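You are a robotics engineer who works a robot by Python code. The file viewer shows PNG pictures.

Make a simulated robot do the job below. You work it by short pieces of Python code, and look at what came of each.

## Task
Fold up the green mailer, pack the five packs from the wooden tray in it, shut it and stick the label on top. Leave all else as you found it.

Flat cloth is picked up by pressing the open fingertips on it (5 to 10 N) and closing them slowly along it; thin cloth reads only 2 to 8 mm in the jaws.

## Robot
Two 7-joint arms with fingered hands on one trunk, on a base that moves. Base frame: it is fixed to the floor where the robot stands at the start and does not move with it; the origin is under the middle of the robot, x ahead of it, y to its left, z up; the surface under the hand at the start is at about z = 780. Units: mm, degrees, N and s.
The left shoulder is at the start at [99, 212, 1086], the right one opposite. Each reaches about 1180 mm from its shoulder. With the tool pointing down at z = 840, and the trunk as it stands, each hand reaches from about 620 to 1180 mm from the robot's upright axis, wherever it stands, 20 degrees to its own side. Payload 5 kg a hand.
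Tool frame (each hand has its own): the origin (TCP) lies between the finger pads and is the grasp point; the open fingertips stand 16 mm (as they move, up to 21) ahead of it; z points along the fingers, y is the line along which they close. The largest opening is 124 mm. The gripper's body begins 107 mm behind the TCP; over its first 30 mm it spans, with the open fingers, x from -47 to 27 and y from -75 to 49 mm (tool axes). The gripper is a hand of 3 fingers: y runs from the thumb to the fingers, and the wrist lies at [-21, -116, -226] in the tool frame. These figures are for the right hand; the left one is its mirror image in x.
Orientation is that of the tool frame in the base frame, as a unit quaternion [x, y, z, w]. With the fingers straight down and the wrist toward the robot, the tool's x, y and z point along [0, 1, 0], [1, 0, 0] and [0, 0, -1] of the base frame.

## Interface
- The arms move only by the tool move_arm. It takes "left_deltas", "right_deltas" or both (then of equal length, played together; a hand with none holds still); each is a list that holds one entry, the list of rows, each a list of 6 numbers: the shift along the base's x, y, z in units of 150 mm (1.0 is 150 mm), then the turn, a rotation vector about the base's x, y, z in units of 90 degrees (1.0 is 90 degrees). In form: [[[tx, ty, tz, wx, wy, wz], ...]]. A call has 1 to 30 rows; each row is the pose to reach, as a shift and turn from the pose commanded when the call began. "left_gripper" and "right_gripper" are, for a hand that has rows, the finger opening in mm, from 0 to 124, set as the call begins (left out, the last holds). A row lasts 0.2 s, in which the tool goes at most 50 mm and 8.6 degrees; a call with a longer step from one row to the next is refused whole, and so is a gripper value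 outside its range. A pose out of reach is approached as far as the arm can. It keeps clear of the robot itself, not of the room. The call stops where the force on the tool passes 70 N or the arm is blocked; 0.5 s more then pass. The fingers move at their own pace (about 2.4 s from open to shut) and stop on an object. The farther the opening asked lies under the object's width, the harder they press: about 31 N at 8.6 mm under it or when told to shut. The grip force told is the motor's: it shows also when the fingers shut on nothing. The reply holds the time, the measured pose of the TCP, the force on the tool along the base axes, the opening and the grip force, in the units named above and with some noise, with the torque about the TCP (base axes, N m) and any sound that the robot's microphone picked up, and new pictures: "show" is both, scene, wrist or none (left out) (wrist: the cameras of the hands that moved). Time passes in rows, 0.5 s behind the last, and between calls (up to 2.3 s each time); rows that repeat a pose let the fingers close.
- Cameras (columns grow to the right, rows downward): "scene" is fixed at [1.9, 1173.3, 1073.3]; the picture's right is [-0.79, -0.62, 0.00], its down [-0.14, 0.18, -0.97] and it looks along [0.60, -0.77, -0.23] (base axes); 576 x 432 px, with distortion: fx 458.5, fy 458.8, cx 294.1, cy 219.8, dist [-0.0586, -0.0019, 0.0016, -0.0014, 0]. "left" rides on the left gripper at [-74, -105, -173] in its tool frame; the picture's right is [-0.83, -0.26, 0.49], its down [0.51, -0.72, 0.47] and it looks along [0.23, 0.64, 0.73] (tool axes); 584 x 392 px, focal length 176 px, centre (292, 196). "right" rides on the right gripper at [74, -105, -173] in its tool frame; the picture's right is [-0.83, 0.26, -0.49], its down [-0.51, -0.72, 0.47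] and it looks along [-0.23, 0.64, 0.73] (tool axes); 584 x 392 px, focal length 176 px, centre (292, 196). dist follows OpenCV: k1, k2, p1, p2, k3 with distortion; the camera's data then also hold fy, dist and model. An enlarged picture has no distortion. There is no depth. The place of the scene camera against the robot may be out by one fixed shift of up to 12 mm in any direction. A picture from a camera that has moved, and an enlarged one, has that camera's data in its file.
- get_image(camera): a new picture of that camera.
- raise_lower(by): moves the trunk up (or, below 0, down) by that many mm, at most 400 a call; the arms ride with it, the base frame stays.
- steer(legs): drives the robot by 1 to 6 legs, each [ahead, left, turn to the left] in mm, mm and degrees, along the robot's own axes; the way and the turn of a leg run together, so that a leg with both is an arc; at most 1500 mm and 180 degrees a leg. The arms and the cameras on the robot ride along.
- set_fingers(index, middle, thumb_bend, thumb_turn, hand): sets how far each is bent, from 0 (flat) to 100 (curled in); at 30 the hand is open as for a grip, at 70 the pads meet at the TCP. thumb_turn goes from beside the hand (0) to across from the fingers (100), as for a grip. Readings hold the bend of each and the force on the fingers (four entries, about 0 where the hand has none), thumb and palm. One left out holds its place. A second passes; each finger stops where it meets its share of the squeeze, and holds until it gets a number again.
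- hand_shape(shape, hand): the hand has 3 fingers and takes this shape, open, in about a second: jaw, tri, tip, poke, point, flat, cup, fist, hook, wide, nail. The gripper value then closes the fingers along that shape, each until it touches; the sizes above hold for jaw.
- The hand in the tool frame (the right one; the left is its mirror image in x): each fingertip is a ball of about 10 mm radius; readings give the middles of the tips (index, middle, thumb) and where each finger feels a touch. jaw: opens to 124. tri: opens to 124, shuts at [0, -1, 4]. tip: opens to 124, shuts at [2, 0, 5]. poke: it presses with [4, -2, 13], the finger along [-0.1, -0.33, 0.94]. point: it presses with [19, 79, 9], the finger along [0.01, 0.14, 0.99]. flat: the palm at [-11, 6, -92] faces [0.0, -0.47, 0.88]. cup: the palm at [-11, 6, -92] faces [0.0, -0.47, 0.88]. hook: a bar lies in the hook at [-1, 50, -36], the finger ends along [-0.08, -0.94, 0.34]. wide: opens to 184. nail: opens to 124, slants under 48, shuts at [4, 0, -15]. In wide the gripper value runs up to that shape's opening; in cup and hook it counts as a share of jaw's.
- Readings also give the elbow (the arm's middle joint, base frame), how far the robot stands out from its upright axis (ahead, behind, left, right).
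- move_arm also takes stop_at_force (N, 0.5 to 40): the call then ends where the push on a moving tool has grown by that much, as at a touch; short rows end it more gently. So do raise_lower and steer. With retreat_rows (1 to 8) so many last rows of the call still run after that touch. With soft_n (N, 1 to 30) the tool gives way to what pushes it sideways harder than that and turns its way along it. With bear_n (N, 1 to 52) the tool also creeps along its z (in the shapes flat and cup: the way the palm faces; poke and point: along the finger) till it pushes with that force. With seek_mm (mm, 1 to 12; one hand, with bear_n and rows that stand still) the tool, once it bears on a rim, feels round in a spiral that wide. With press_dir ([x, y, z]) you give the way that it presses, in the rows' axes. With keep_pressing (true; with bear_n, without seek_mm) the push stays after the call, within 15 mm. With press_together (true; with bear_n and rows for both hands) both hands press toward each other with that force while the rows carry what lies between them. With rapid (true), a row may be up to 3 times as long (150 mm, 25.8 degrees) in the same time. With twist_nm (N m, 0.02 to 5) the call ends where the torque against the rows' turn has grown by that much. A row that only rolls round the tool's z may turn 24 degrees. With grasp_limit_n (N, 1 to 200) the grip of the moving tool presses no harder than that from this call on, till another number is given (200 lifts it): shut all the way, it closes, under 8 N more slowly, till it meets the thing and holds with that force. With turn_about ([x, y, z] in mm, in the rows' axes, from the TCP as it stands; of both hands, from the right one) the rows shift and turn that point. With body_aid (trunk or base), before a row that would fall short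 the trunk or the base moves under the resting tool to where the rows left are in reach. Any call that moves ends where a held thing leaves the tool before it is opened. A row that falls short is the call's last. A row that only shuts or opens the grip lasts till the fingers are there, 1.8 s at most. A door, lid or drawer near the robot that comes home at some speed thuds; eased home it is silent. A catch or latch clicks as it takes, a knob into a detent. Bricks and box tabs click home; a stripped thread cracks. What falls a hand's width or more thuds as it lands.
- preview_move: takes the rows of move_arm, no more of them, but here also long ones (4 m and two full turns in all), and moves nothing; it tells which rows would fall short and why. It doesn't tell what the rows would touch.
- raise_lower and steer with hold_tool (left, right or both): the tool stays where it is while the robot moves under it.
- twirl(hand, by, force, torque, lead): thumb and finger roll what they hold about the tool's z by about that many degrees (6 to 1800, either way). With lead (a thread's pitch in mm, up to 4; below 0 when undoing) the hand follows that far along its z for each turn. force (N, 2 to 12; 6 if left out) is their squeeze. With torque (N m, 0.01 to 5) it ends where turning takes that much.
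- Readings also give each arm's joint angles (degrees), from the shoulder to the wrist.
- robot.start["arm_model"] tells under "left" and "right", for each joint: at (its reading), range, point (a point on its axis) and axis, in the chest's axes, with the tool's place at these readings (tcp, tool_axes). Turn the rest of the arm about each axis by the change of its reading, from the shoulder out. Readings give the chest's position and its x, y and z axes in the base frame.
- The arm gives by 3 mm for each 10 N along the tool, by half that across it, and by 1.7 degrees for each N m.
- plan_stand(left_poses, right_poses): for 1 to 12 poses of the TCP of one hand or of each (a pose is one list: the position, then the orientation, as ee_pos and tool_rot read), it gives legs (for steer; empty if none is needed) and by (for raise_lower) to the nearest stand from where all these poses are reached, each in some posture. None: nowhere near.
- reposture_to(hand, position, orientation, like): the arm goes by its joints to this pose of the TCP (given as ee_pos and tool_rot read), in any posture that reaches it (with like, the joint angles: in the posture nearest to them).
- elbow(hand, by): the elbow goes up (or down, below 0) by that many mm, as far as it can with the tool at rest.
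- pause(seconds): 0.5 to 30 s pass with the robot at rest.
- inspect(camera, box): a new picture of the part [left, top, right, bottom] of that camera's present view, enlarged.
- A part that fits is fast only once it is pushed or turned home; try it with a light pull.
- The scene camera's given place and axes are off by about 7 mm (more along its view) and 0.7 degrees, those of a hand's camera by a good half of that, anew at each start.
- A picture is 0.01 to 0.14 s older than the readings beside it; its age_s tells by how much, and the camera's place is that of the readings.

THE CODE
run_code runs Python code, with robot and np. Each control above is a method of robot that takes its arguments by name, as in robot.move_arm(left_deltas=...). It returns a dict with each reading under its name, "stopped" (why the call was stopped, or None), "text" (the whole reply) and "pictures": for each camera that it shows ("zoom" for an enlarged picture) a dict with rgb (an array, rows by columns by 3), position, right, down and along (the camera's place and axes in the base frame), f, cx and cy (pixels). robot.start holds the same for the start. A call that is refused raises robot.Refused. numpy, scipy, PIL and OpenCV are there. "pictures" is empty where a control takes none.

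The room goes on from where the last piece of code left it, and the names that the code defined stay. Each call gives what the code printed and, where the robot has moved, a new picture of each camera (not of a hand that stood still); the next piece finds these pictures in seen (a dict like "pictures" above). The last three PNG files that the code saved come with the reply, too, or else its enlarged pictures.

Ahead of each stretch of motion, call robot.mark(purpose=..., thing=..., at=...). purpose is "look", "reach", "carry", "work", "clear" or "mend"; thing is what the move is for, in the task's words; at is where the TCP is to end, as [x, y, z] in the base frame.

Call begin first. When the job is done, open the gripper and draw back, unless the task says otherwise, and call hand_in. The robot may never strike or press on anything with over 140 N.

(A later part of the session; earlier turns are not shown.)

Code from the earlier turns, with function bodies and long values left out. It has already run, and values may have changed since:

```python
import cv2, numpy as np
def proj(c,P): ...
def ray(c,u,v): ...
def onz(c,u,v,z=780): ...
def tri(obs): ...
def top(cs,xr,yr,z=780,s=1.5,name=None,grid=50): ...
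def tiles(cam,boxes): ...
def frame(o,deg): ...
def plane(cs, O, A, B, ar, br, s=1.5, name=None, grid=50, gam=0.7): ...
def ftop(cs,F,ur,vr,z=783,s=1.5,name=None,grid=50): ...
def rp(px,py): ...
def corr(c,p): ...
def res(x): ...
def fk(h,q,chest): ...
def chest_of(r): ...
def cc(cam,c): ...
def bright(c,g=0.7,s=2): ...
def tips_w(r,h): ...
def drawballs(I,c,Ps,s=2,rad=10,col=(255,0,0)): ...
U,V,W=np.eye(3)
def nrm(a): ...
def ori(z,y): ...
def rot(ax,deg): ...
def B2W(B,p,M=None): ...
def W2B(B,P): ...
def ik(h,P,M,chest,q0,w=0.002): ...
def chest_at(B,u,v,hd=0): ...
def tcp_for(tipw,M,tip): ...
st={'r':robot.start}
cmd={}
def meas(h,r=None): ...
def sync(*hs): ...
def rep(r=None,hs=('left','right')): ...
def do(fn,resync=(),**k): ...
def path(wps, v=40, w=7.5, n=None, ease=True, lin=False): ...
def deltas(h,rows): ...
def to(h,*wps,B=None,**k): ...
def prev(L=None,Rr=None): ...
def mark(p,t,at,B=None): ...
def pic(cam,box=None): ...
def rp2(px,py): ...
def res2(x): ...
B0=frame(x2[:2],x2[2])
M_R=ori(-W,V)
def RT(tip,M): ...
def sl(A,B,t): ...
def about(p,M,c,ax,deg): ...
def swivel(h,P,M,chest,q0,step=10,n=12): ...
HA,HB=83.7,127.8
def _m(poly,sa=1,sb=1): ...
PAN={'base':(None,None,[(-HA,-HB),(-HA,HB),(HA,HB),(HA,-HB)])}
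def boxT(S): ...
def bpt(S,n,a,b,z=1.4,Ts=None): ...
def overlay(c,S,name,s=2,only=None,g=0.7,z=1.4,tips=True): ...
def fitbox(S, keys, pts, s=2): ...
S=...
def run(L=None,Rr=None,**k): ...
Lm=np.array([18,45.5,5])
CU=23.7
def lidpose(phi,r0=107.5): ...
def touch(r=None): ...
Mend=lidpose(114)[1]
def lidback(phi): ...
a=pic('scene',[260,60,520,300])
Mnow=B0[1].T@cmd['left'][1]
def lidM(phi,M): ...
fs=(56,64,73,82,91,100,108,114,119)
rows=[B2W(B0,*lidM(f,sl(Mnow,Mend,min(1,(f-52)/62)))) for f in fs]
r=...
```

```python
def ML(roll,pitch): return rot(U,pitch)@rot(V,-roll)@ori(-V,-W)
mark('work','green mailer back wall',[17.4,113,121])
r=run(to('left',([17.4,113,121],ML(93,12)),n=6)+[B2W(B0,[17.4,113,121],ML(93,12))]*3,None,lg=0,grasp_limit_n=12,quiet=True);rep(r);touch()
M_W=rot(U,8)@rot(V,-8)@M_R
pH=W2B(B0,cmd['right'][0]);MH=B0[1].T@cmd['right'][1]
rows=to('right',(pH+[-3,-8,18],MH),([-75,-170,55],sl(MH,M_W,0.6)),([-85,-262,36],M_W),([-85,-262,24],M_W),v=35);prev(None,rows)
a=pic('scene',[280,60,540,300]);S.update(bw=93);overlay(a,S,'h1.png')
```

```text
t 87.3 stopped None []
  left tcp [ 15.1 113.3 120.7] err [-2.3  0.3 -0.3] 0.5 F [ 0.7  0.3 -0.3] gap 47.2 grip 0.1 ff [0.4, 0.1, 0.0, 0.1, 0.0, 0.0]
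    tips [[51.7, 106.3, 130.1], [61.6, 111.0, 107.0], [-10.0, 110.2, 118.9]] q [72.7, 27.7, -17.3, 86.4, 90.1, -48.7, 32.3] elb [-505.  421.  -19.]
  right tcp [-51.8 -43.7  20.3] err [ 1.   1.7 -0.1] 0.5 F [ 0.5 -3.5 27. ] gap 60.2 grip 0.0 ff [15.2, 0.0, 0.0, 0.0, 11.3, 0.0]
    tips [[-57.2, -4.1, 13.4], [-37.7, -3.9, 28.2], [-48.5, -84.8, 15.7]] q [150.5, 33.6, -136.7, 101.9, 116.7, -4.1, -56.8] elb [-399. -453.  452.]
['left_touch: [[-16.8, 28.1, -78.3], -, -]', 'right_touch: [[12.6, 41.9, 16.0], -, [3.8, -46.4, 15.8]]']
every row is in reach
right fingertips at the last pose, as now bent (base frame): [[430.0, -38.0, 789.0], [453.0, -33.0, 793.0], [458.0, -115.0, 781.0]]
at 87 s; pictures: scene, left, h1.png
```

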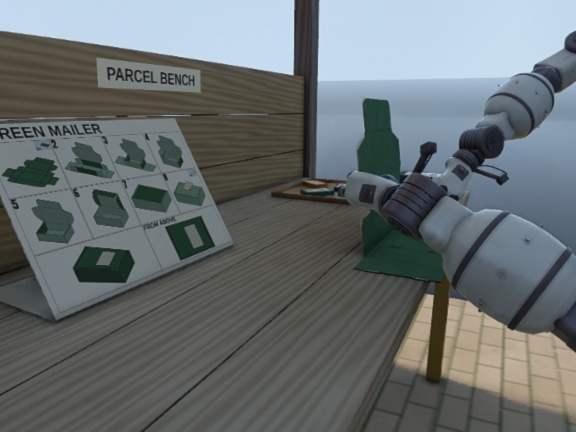

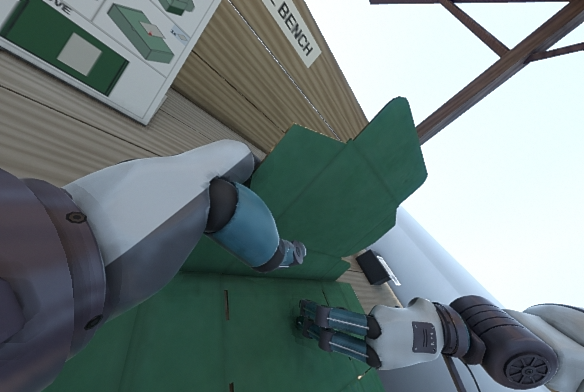

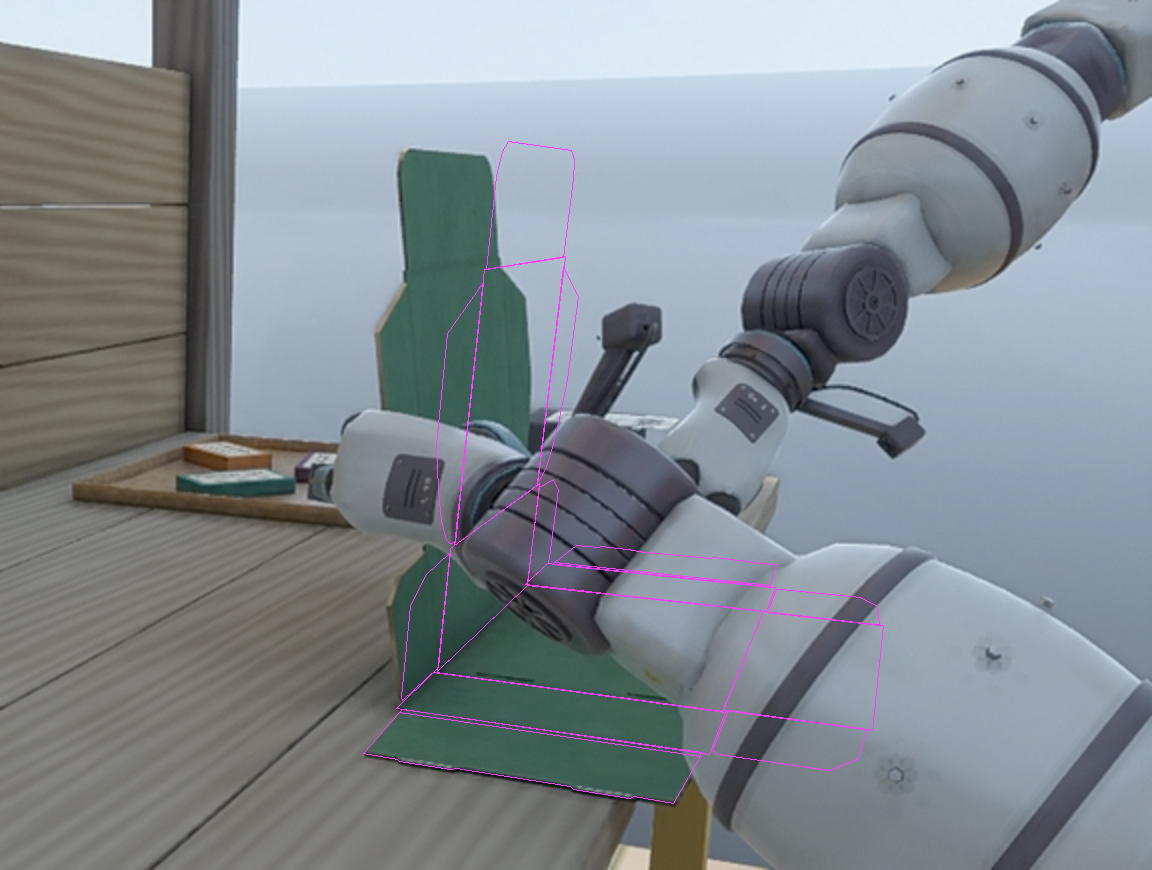

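```python
r=do(robot.pause,seconds=1.2);rep(r,('left',));touch();print(r['left_fingertips'],r['left_bend'])
a=pic('scene',[280,60,540,300]);overlay(a,S,'h1.png')
```

```text
t 90.5 stopped None []
  left tcp [ 15.1 113.5 120.8] err [-2.3  0.5 -0.2] 0.5 F [-0.1  0.8  0.5] gap 20.8 grip 11.9 ff [1.7, 0.1, 0.1, 0.1, 1.4, 0.0]
    tips [[40.4, 107.7, 128.9], [53.2, 112.4, 106.2], [19.3, 113.9, 122.1]] q [72.6, 27.7, -17.3, 86.4, 90.0, -48.6, 32.4] elb [-505.  421.  -19.]
['left_touch: [[-9.2, 18.2, 3.9], -, [0.0, 14.1, 0.2]]', 'right_touch: [[13.5, 42.7, 16.5], -, [3.5, -46.0, 16.1]]']
[[-7.6, 25.8, 4.1], [16.3, 37.2, 4.1], [-1.0, 4.3, -0.6]] [60.0, 53.0, 74.0, 100.0]
at 91 s; pictures: scene, left, h1.png
```

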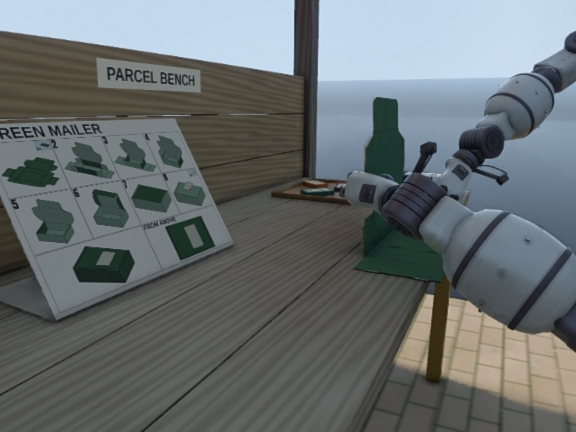

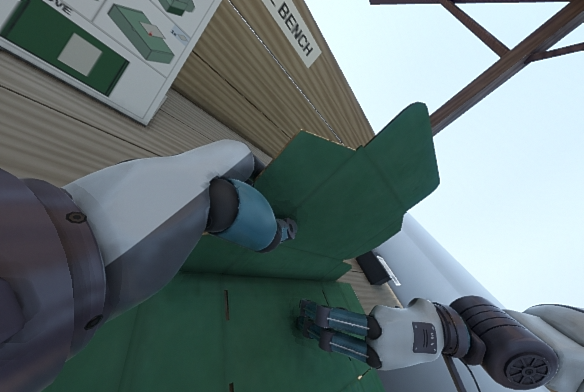

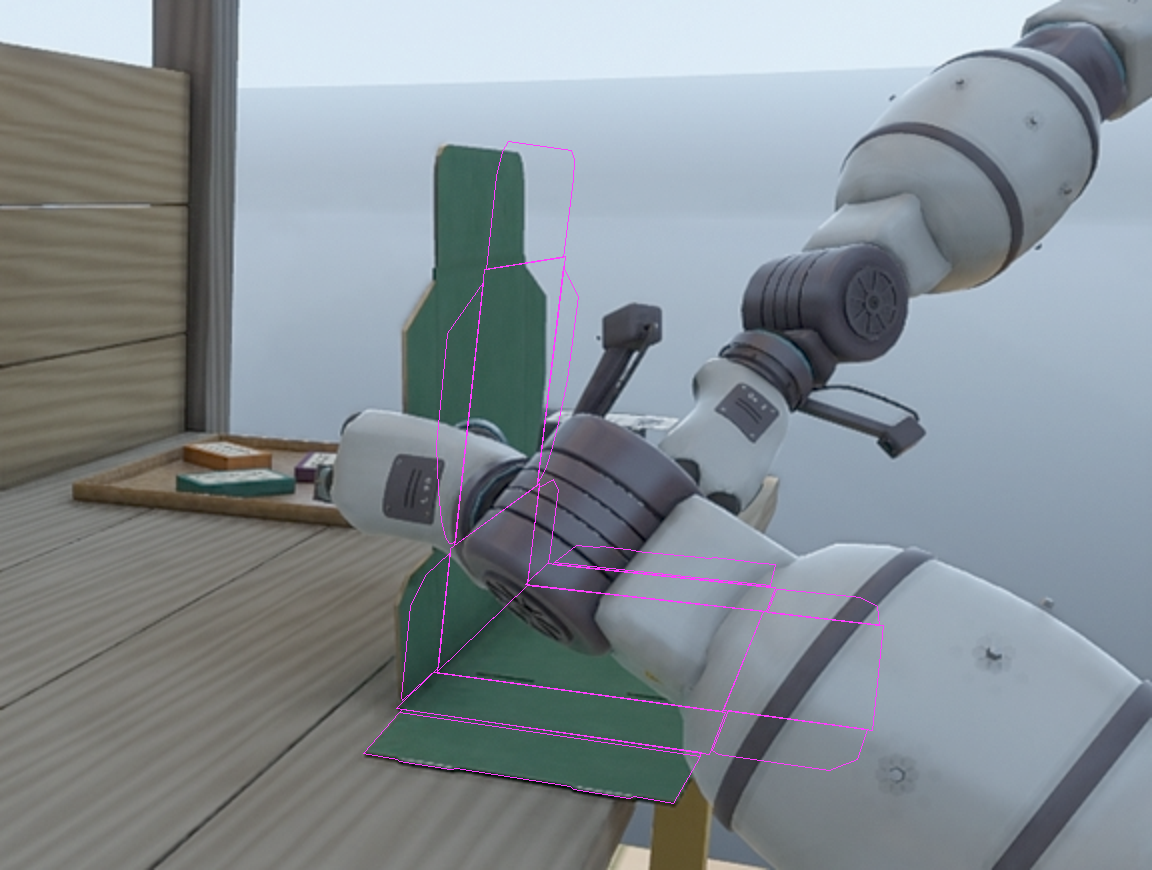

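```python
r=do(robot.pause,seconds=0.5);print(r['left_finger forces'],r['left_fingertips'])
mark('reach','green mailer right wing',[-85,-262,20])
r=run(None,rows,rg=12,quiet=True);rep(r)
mark('work','green mailer right wing',[-85,-262,18])
r=run(None,[cmd['right']]*4,bear_n=15,press_dir=[0,0,-1],keep_pressing=True,quiet=True);rep(r,('right',))
a=pic('scene',[280,60,540,300]);overlay(a,dict(S,bw=90),'h1.png')
```

```text
[3.5, 0.1, 0.1, 0.1, 3.2, 0.1] [[-7.9, 25.0, 4.2], [16.1, 33.7, 3.6], [-1.3, 5.3, 0.1]]
t 93.3 stopped None []
  left tcp [ 15.7 113.1 119.4] err [-1.7  0.1 -1.6] 0.5 F [0.3 0.8 0.9] gap 16.8 grip 12.6 ff [4.7, 0.0, 0.0, 0.1, 4.6, 0.0]
    tips [[41.2, 107.2, 129.3], [49.0, 112.4, 104.6], [21.8, 112.8, 122.1]] q [72.6, 27.9, -17.6, 86.4, 90.2, -48.3, 32.3] elb [-502.  426.  -20.]
  right tcp [ -85.4 -263.1   20.2] err [-0.4 -1.1 -3.8] 0.8 F [-3.7 -4.6 21.4] gap 13.3 grip 0.0 ff [0.0, 0.0, 0.1, 0.1, 21.8, 0.0]
    tips [[-93.2, -247.7, 16.0], [-69.2, -246.9, 20.1], [-85.1, -275.4, 16.8]] q [135.4, 54.4, -113.5, 85.1, 141.8, -53.3, -84.2] elb [-481. -582.  340.]
t 94.6 stopped None []
  right tcp [ -84.3 -261.1   21.8] err [0. 0. 0.] 0.0 F [-1.6  1.3 16.8] gap 10.7 grip 0.0 ff [0.0, 0.1, 0.0, 0.0, 16.8, 0.1]
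    tips [[-92.1, -245.7, 17.6], [-68.1, -244.9, 21.6], [-83.5, -275.5, 16.0]] q [135.5, 54.3, -113.5, 85.2, 141.7, -53.4, -83.9] elb [-482. -580.  343.]
at 95 s; pictures: scene, right, left, h1.png
```

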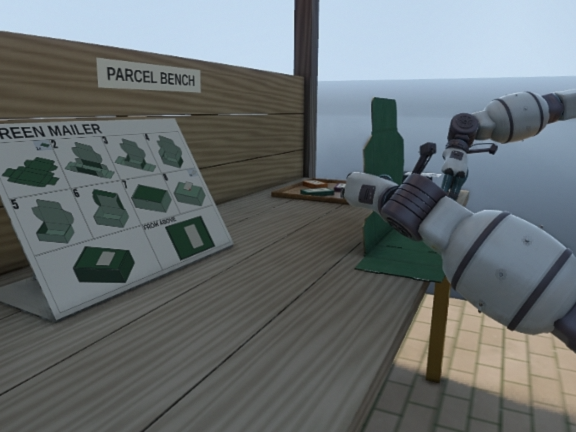

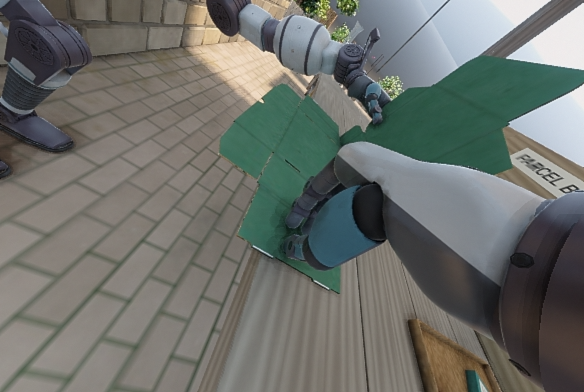

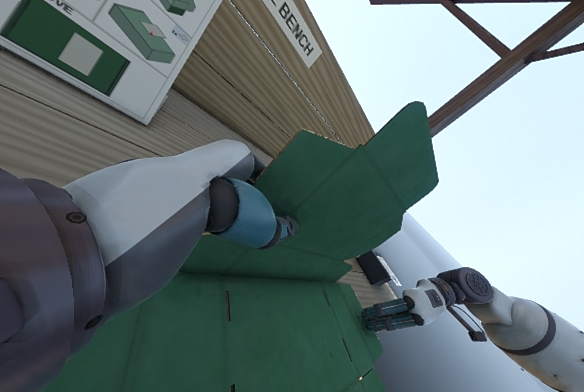

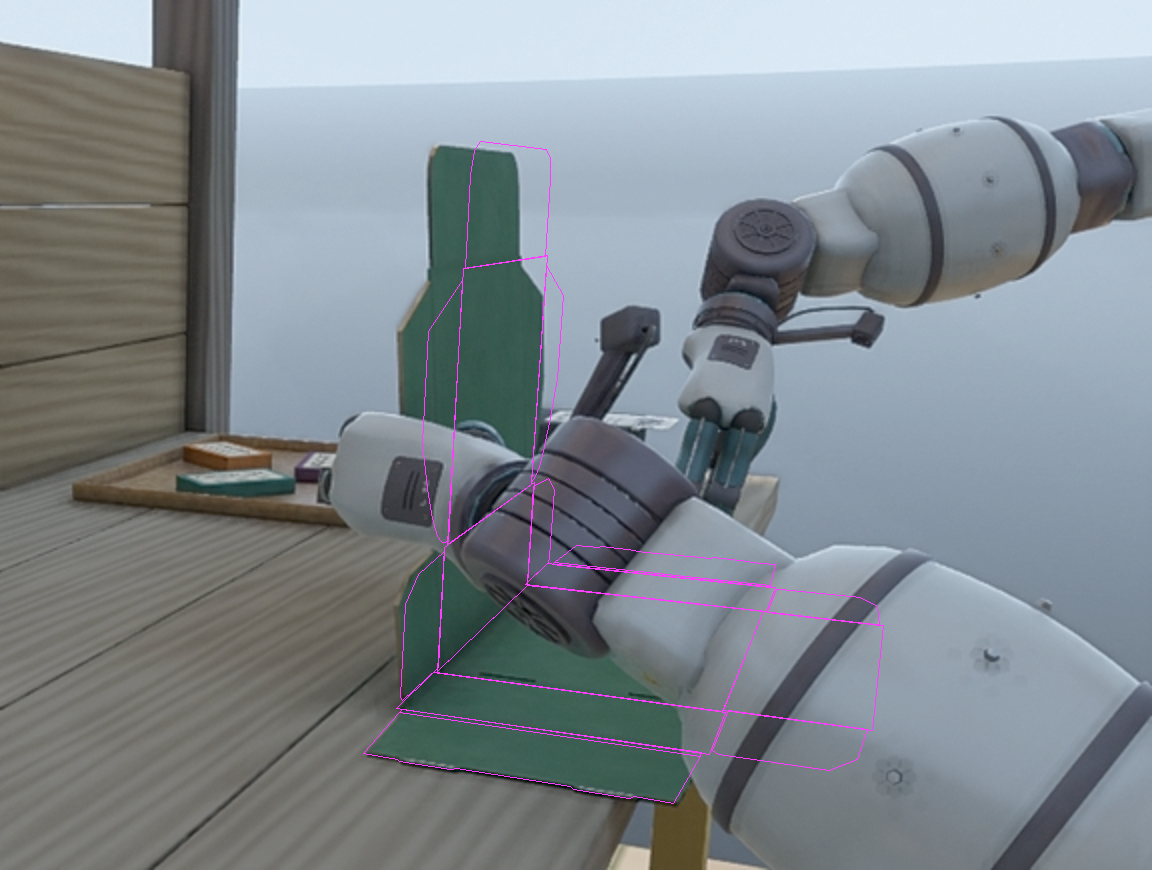

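```python
def pressed(h,F,d=(0,0,-1)):
    p,M=meas(h);cmd[h]=(p+0.36*F*np.array(d,float),M)
pressed('right',16)
Lm124=np.array([16.4,72,4.9])
def deep(phi,r0=104):
    t=np.clip((phi-86)/77,0,1);M=ML(93+9*t,12+10*t)
    th=np.radians(phi)-np.arcsin(10.5/r0)
    return (tcp_for([CU+r0*np.cos(th)+2,114,1.4+r0*np.sin(th)],M,Lm124),M)
for f in (86,100,120,140,155,163):
    p,M=deep(f);n=np.array([np.sin(np.radians(f)),0,-np.cos(np.radians(f))]);e=np.array([np.cos(np.radians(f)),0,np.sin(np.radians(f))])
    o=[]
    for q in ([0,-72,2],[0,-75,-30],[0,-68,-70],[0,-55,-122],[37,0,-100],[21,-116,-226]):
        P=p+M@q;o.append((P.round().tolist(),round((P-[CU,0,1.4])@n),round((P-[CU,0,1.4])@e)))
    print(f,p,o)
rows=[B2W(B0,*deep(f)) for f in (92,99,107,115,123,131,139,147,154,160,163)]
prev(rows)
```

```text
86 [-29.4 116.2 117.2] [([-101.0, 115.0, 113.0], -132, 103), ([-104.0, 146.0, 120.0], -136, 109), ([-97.0, 185.0, 128.0], -130, 118), ([-84.0, 236.0, 140.0], -117, 131), ([-27.0, 222.0, 102.0], -58, 97), ([-144.0, 343.0, 138.0], -177, 124)]
100 [-55.  116.2 116.5] [([-127.0, 116.0, 110.0], -129, 133), ([-130.0, 147.0, 118.0], -131, 141), ([-123.0, 186.0, 128.0], -122, 150), ([-110.0, 236.0, 141.0], -107, 161), ([-52.0, 222.0, 105.0], -57, 115), ([-169.0, 343.0, 141.0], -165, 171)]
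120 [-90.4 116.6 104.9] [([-162.0, 117.0, 96.0], -113, 175), ([-165.0, 148.0, 105.0], -112, 184), ([-158.0, 186.0, 117.0], -100, 191), ([-145.0, 235.0, 133.0], -80, 198), ([-86.0, 223.0, 98.0], -47, 138), ([-203.0, 343.0, 135.0], -129, 229)]
140 [-120.5  117.2   81.8] [([-192.0, 119.0, 70.0], -86, 209), ([-195.0, 149.0, 80.0], -80, 218), ([-188.0, 187.0, 94.0], -65, 222), ([-175.0, 235.0, 113.0], -42, 224), ([-115.0, 224.0, 80.0], -29, 156), ([-232.0, 344.0, 118.0], -75, 271)]
155 [-137.4  117.8   58.5] [([-208.0, 121.0, 45.0], -59, 228), ([-211.0, 151.0, 56.0], -50, 236), ([-204.0, 188.0, 71.0], -33, 236), ([-191.0, 235.0, 92.0], -9, 233), ([-130.0, 224.0, 60.0], -12, 165), ([-247.0, 344.0, 99.0], -26, 287)]
163 [-144.   118.1   44.5] [([-214.0, 122.0, 30.0], -42, 236), ([-217.0, 152.0, 41.0], -32, 242), ([-211.0, 188.0, 58.0], -15, 240), ([-198.0, 236.0, 80.0], 10, 235), ([-136.0, 224.0, 48.0], -2, 167), ([-253.0, 344.0, 88.0], 2, 290)]
every row is in reach
left fingertips at the last pose, as now bent (base frame): [[324.0, 276.0, 836.0], [333.0, 287.0, 815.0], [304.0, 280.0, 827.0]]
at 95 s; pictures: scene
```

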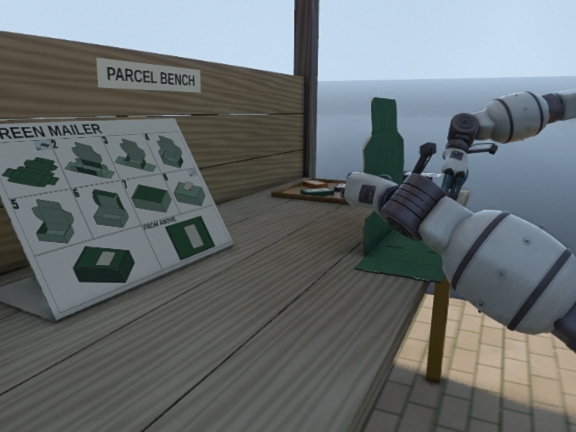

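```python
mark('work','green mailer back wall',deep(166)[0])
rows=[cmd['left']]+path([cmd['left'],B2W(B0,*deep(92))],n=7,ease=False)+[B2W(B0,*deep(f)) for f in (99,107,115,123,131,139,147,154,160,164,166,166,166)]
r=run(rows,None,lg=124);touch()
a=pic('scene',[300,130,560,325]);overlay(a,dict(S,bw=166),'h1.png')
```

```text
t 104.2 stopped None []
  left tcp [-145.5  118.6   46.9] err [0.5 0.4 7.5] 2.6 F [ 6.4 -1.7 16.2] gap 119.6 grip 0.1 ff [0.0, 17.0, 0.0, 0.1, 0.1, 0.0]
    tips [[-79.2, 106.6, 69.3], [-68.7, 113.7, 52.6], [-215.6, 121.9, 28.1]] q [51.3, 36.2, -12.8, 109.4, 87.9, -42.3, 22.9] elb [-652.  489.  -61.]
  right tcp [ -84.  -262.5   21.4] err [ 0.3 -1.4  5.4] 0.3 F [-1.5  1.  16.6] gap 13.3 grip 0.1 ff [0.1, 0.0, 0.0, 0.0, 15.8, 0.1]
    tips [[-91.9, -247.2, 17.2], [-67.9, -246.3, 21.3], [-84.0, -277.7, 16.0]] q [135.4, 54.3, -113.4, 85.1, 141.6, -53.4, -83.9] elb [-482. -580.  343.]
['left_touch: [-, [16.4, 69.5, 5.6], -]', 'right_touch: [-, -, [5.3, -20.4, 15.5]]']
at 104 s; pictures: scene, left, h1.png
```

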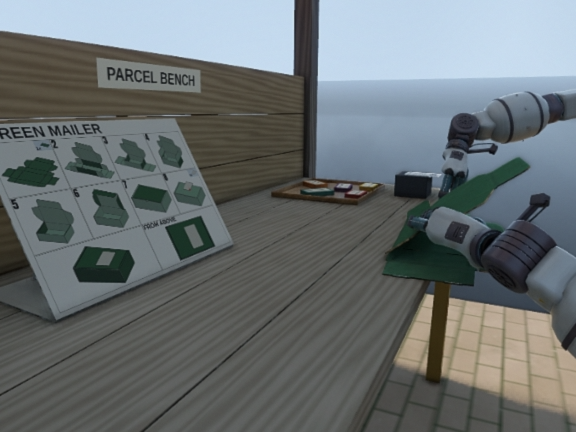

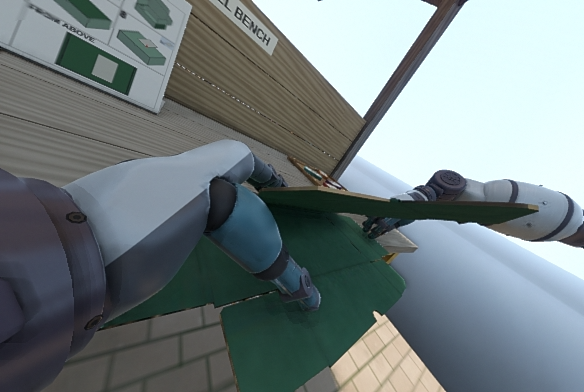

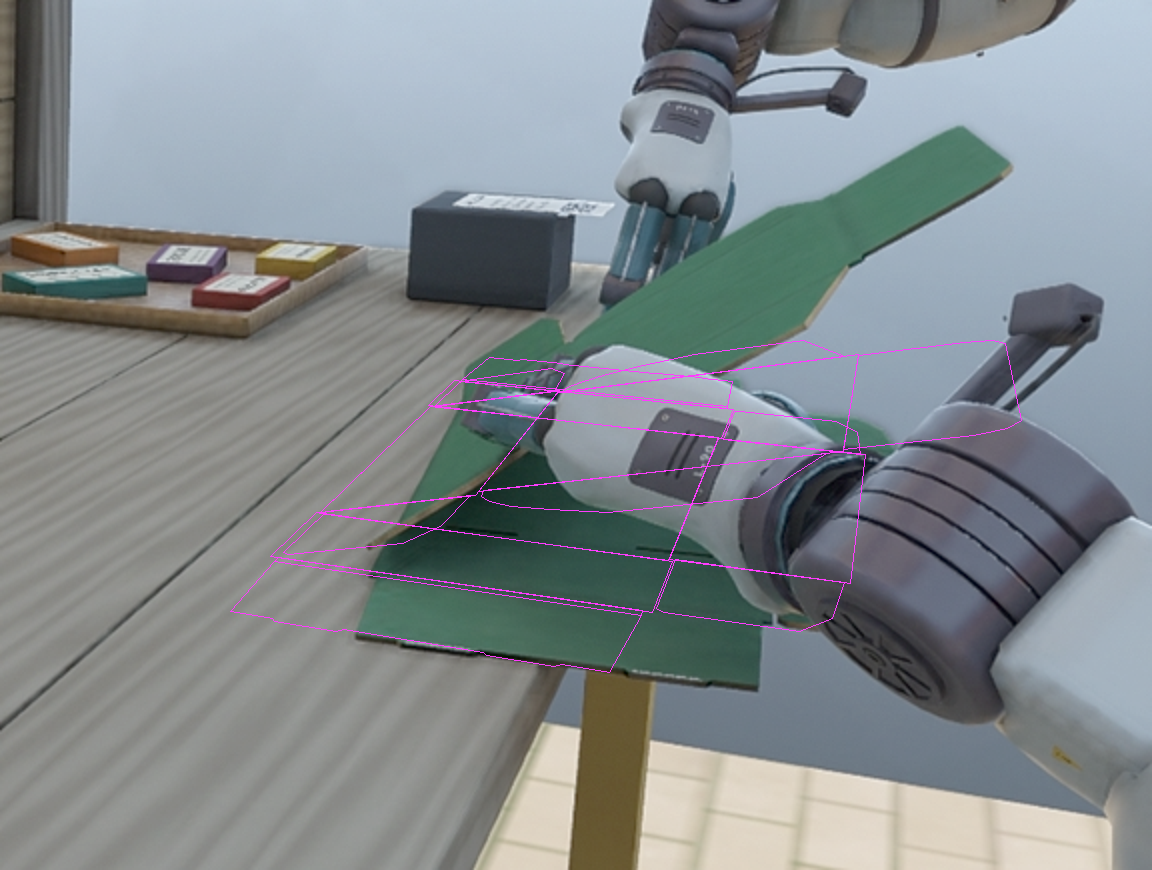

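```python
S2=fitbox(dict(S,bw=145),['du','dv','yaw','bw','lid'],[(a,'iL',-78.5,288.7,759,689),(a,'iL',78.5,288.7,357,636),(a,'beL',88,203,368,545),(a,'tuck',393.7,106.7,1010,167),(a,'tuck',393.7,-106.7,960,127),(a,'lid',327,117.4,850,266),(a,'dL',295.3,185.6,808,328)])
overlay(a,S2,'h1.png');b=pic('right');overlay(b,S2,'h2.png');c_=pic('left');overlay(c_,S2,'h3.png')
def com(S):
    Ts=boxT(S);m=0;c=0
    for n,(par,hg,poly) in PAN.items():
        P=np.array(poly);x,y=P.T;cr=x*np.roll(y,-1)-np.roll(x,-1)*y;A=cr.sum()/2
        g=np.array([((x+np.roll(x,-1))*cr).sum(),((y+np.roll(y,-1))*cr).sum()])/(6*A)
        m+=abs(A);c=c+abs(A)*bpt(S,n,*g,Ts=Ts)
    return W2B(B0,c/m)
for f in (145,120,90,60,40): print(f,com(dict(S2,bw=f)))
print([W2B(B0,bpt(S2,'base',a_,b_)) for a_ in (HA,-HA) for b_ in (HB,-HB)])
```

```text
{'du': np.float64(-90.9), 'dv': np.float64(-7.6), 'yaw': np.float64(4.5), 'bw': np.float64(146.2), 'lid': np.float64(-3.9)} res mm [-3.2 -2.  -2.7 -2.2  6.3  9.5 -2.8  2.7 -1.8  0.8  6.8 -3.  -2.5 -1.2]
145 [-120.7   -9.9   39.8]
120 [-99.7  -8.3  57.7]
90 [-67.7  -5.8  65. ]
60 [-36.3  -3.3  55.3]
40 [-19.9  -2.1  40.5]
[array([-17.4, 126.3,   1.4]), array([   2.5, -128.5,    1.4]), array([-184.3,  113.3,    1.4]), array([-164.4, -141.5,    1.4])]
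at 106 s; pictures: h1.png, h2.png, h3.png
```

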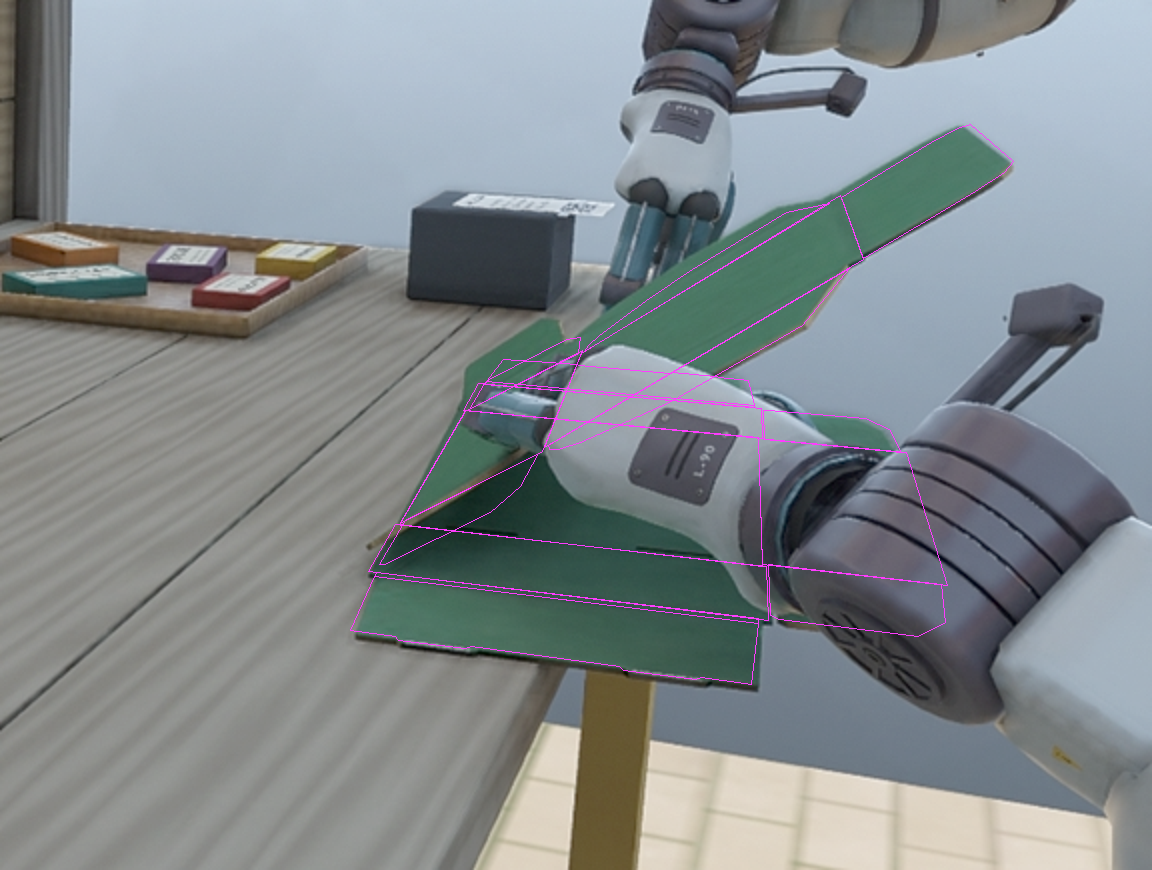

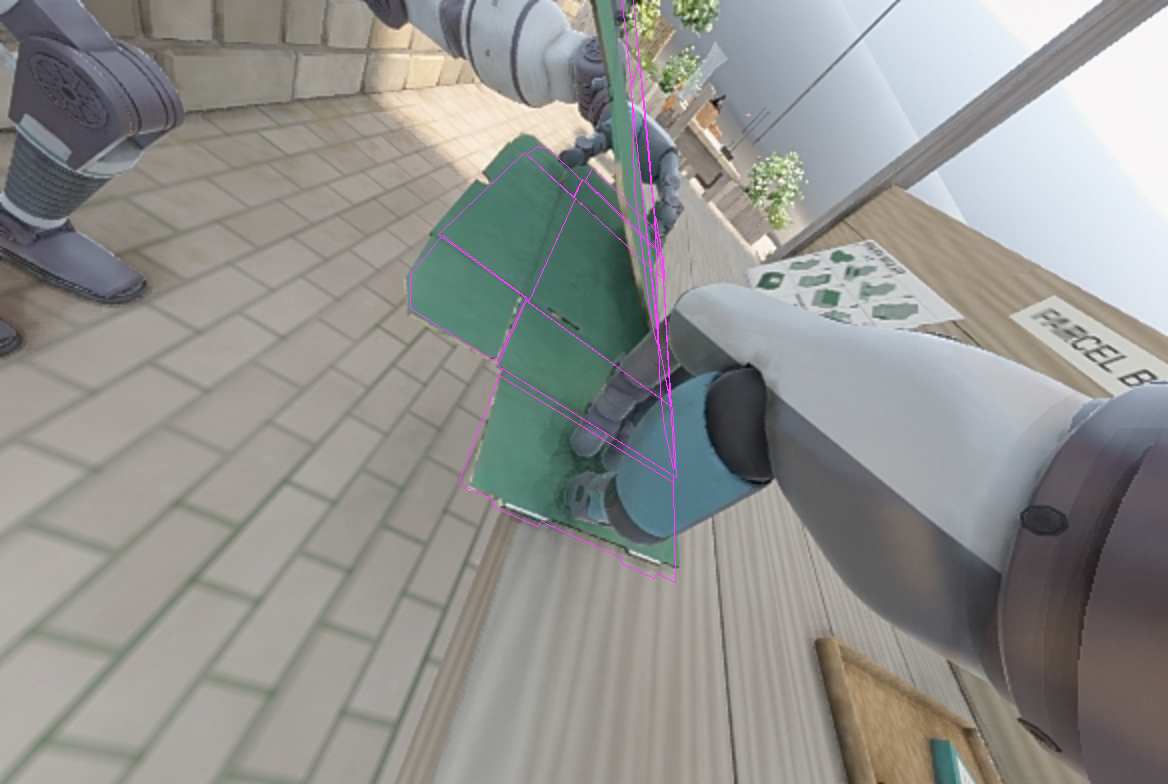

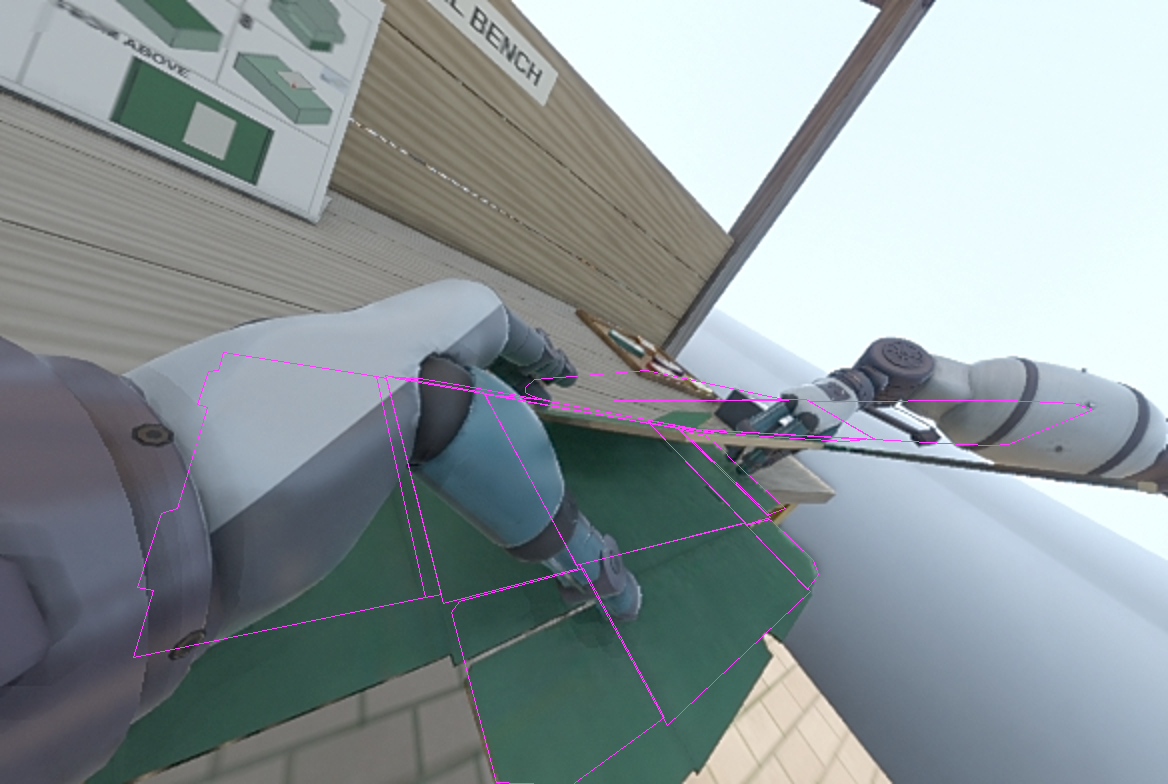

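```python
S2=fitbox(dict(S2,beL=-10,beR=-10),['du','dv','yaw','bw','lid','beL'],[(a,'iL',-78.5,288.7,759,689),(a,'iL',78.5,288.7,357,636),(a,'beL',88,203,368,545),(a,'tuck',393.7,106.7,1010,167),(a,'tuck',393.7,-106.7,960,127),(a,'lid',327,117.4,850,266),
 (c_,'fw',-162,125.5,697,773),(c_,'oL',-85.4,206.5,453,658),(b,'iR',-78.5,-288.7,470,484),(b,'iR',78.5,-288.7,678,566)])
def bframe(S):
    o=bpt(S,'base',0,0);return frame(o[:2],13.51+S['yaw'])
B2=bframe(S2);tp=W2B(B2,tips_w(st['r'],'left'));print(tp,np.hypot(tp[1,0]-HA,tp[1,2]-1.4))
overlay(c_,S2,'h3.png')
```

```text
{'du': np.float64(-99.5), 'dv': np.float64(-2.3), 'yaw': np.float64(5.8), 'bw': np.float64(121.4), 'lid': np.float64(28.1), 'beL': np.float64(-14.4)} res mm [ 13.8   1.9  11.    2.4   0.5  -0.6   0.7   4.2  -4.5   2.    5.5  -9.1  -9.4  -8.4  -5.7 -10.   -6.   -5.   -3.3   2.5]
[[  31.1  106.3   69.3]
 [  42.3  112.3   52.6]
 [-103.2  135.2   28.1]] 65.8585469924218
at 106 s; pictures: h3.png
```

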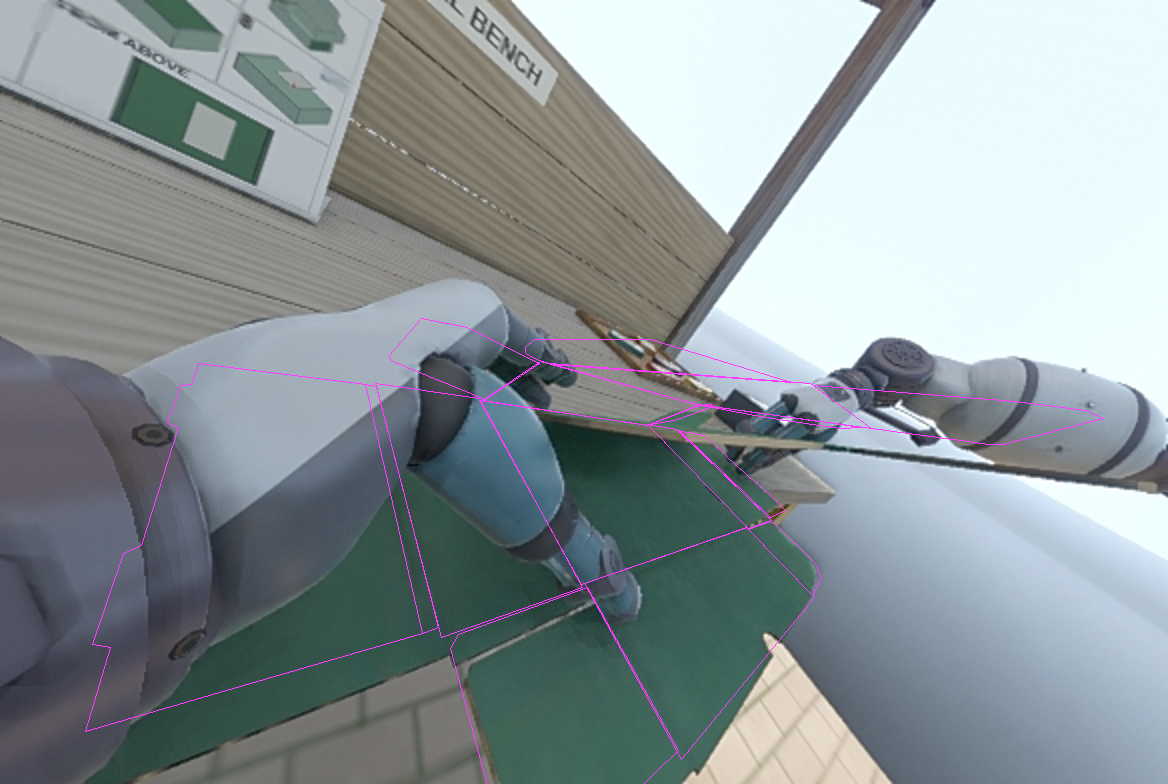

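```python
S2=fitbox(dict(S,du=-91,dv=-5,yaw=5,bw=146,beL=-10,beR=-10),['du','dv','yaw','bw','lid','beL','oL'],[(a,'iL',-78.5,288.7,759,689),(a,'iL',78.5,288.7,357,636),(a,'beL',88,203,368,545),(a,'tuck',393.7,106.7,1010,167),(a,'tuck',393.7,-106.7,960,127),(a,'lid',327,117.4,850,266),(a,'oL',-85.4,206.5,773,620),(a,'oL',85.4,206.5,371,574),
 (b,'iR',-78.5,-288.7,470,484),(b,'iR',78.5,-288.7,678,566)])
B2=bframe(S2);tp=W2B(B2,tips_w(st['r'],'left'));print(tp,np.hypot(tp[1,0]-HA,tp[1,2]-1.4))
overlay(a,S2,'h1.png');overlay(b,S2,'h2.png')
```

```text
{'du': np.float64(-91.1), 'dv': np.float64(-0.2), 'yaw': np.float64(5.1), 'bw': np.float64(141.8), 'lid': np.float64(1.8), 'beL': np.float64(-9.6), 'oL': np.float64(0.5)} res mm [ 0.3 -0.7 -1.2 -0.6 -0.9  0.6 -1.4  2.6 -3.6  0.4  6.9 -4.2  0.1  1.8 -0.7  0.7 -0.1 -4.8  0.7  4. ]
[[  21.4  105.4   69.3]
 [  32.5  111.5   52.6]
 [-113.2  132.8   28.1]] 72.40234212344002
at 106 s; pictures: h1.png, h2.png
```

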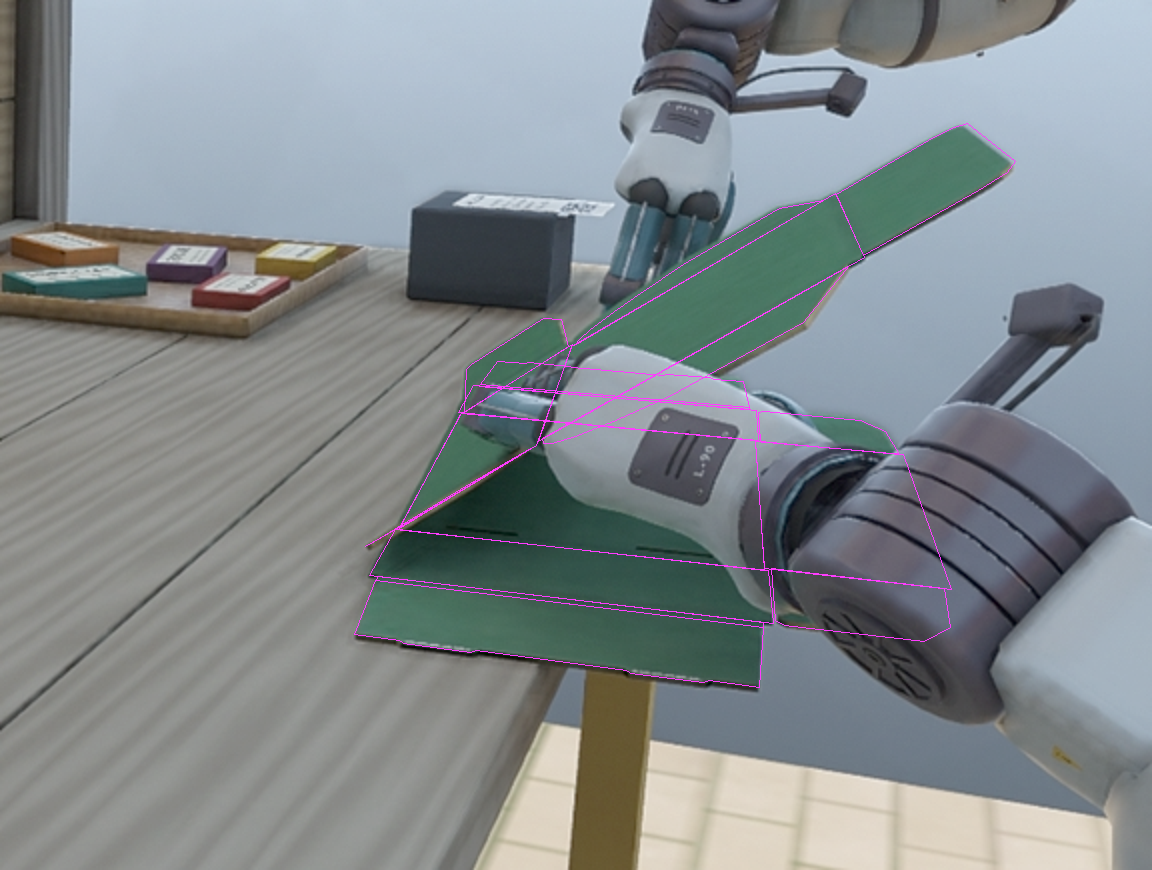

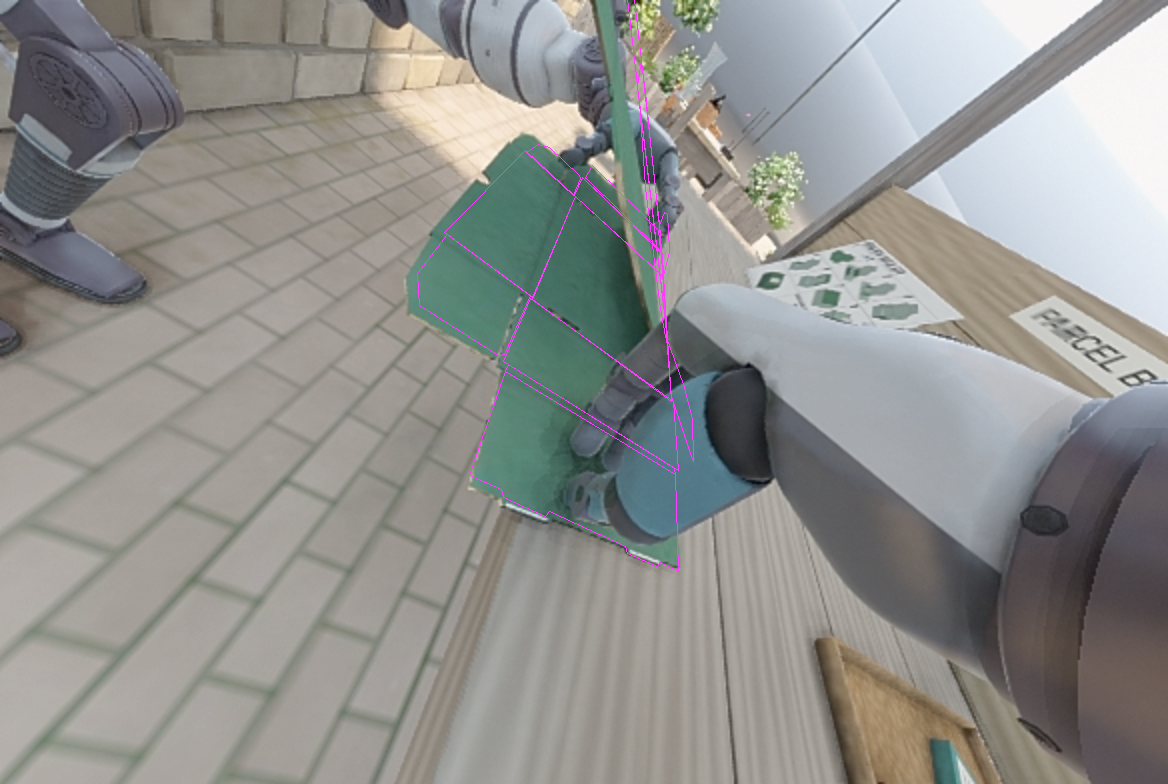

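```python
mark('mend','green mailer back wall',W2B(B0,cmd['right'][0]))
r=run(None,[cmd['right']]*3,bear_n=28,press_dir=[0,0,-1],keep_pressing=True,quiet=True);pressed('right',28)
def arc(phi,r0,roll,pitch,v=113,yaw=0):
    M=rot(W,yaw+1e-9)@ML(roll,pitch);th=np.radians(phi)-np.arcsin(10.5/r0)
    return (tcp_for([HA+r0*np.cos(th),v,1.4+r0*np.sin(th)],M,Lm124),M)
seq=[(146,75,102,22,-5),(136,75,101,21,-4),(124,76,99,19,-3),(110,78,96,17,-2),(96,82,91,15,-1),(83,88,84,13,0),(71,95,77,12,0),(60,100,70,11,0),(50,104,63,10,0),(45,104,60,10,0)]
rows=[B2W(B2,*arc(f,r0,ro,pi,yaw=yw)) for f,r0,ro,pi,yw in seq]
mark('clear','green mailer back wall',W2B(B0,rows[-1][0]))
r=run(rows,None);touch()
a=pic('scene',[260,60,520,300]);overlay(a,dict(S2,bw=60,beL=0,beR=0),'h1.png')
```

```text
t 109.9 stopped None []
  left tcp [  7.5 118.2 116.9] err [-1.4  0.  -0.5] 0.4 F [-0.7 -0.7  1.5] gap 123.6 grip 0.2 ff [0.0, 0.0, 0.0, 0.0, 0.0, 0.0]
    tips [[72.4, 124.6, 88.8], [60.9, 127.8, 68.4], [-55.1, 104.3, 151.3]] q [74.5, 30.6, -19.7, 93.3, 71.1, -61.0, 80.6] elb [-500.  446.    3.]
  right tcp [ -84.8 -262.5   21.6] err [-0.  -1.  11.3] 0.3 F [-2.5 -1.1 29.4] gap 12.5 grip 0.0 ff [0.0, 0.0, 0.0, 0.1, 28.6, 0.0]
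    tips [[-92.7, -247.2, 17.2], [-68.7, -246.3, 21.4], [-84.7, -277.8, 15.7]] q [135.4, 54.4, -113.3, 85.4, 140.9, -53.2, -83.4] elb [-480. -581.  344.]
['right_touch: [-, -, [4.1, -21.0, 15.4]]']
at 110 s; pictures: scene, left, h1.png
```

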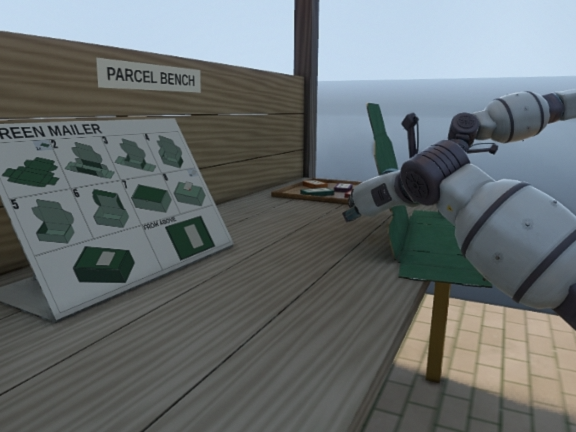

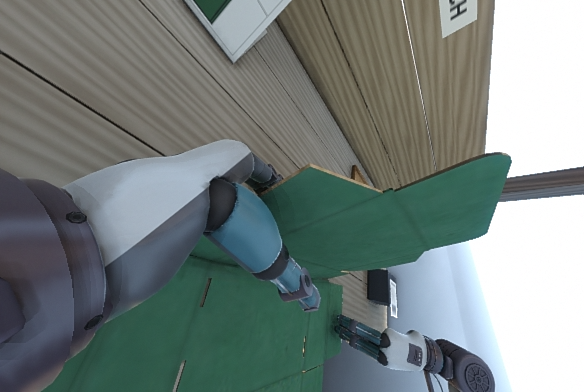

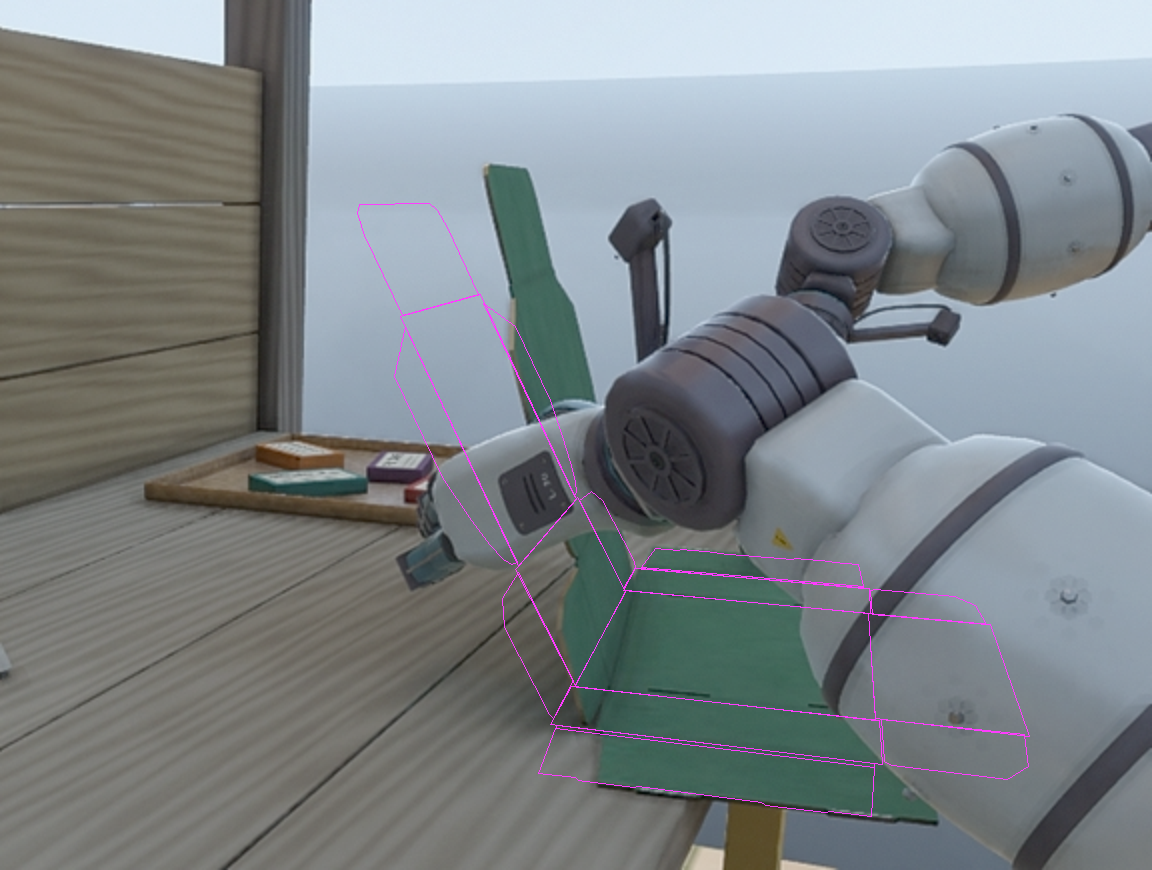

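```python
c_=pic('left')
S3=fitbox(dict(S2,bw=72,beL=0,beR=0,oL=0,lid=0),['du','dv','yaw','bw','beL'],[(a,'iL',-78.5,288.7,937,823),(a,'iL',78.5,288.7,598,785),(a,'beL',88,203,582,722),(a,'tuck',399.5,95,487,167),(a,'tuck',399.5,-95,525,168),(a,'lid',327,117.4,512,295)])
overlay(a,S3,'h1.png');overlay(c_,S3,'h2.png');print(com(S3))
```

```text
{'du': np.float64(-106.8), 'dv': np.float64(-6.1), 'yaw': np.float64(7.8), 'bw': np.float64(72.4), 'beL': np.float64(-7.3)} res mm [ 0.7 -0.5  0.1 -1.   0.3  1.7 -1.5 -1.3  1.   1.  -0.6 -4. ]
[-66.9  -0.6  62.1]
at 110 s; pictures: h1.png, h2.png
```

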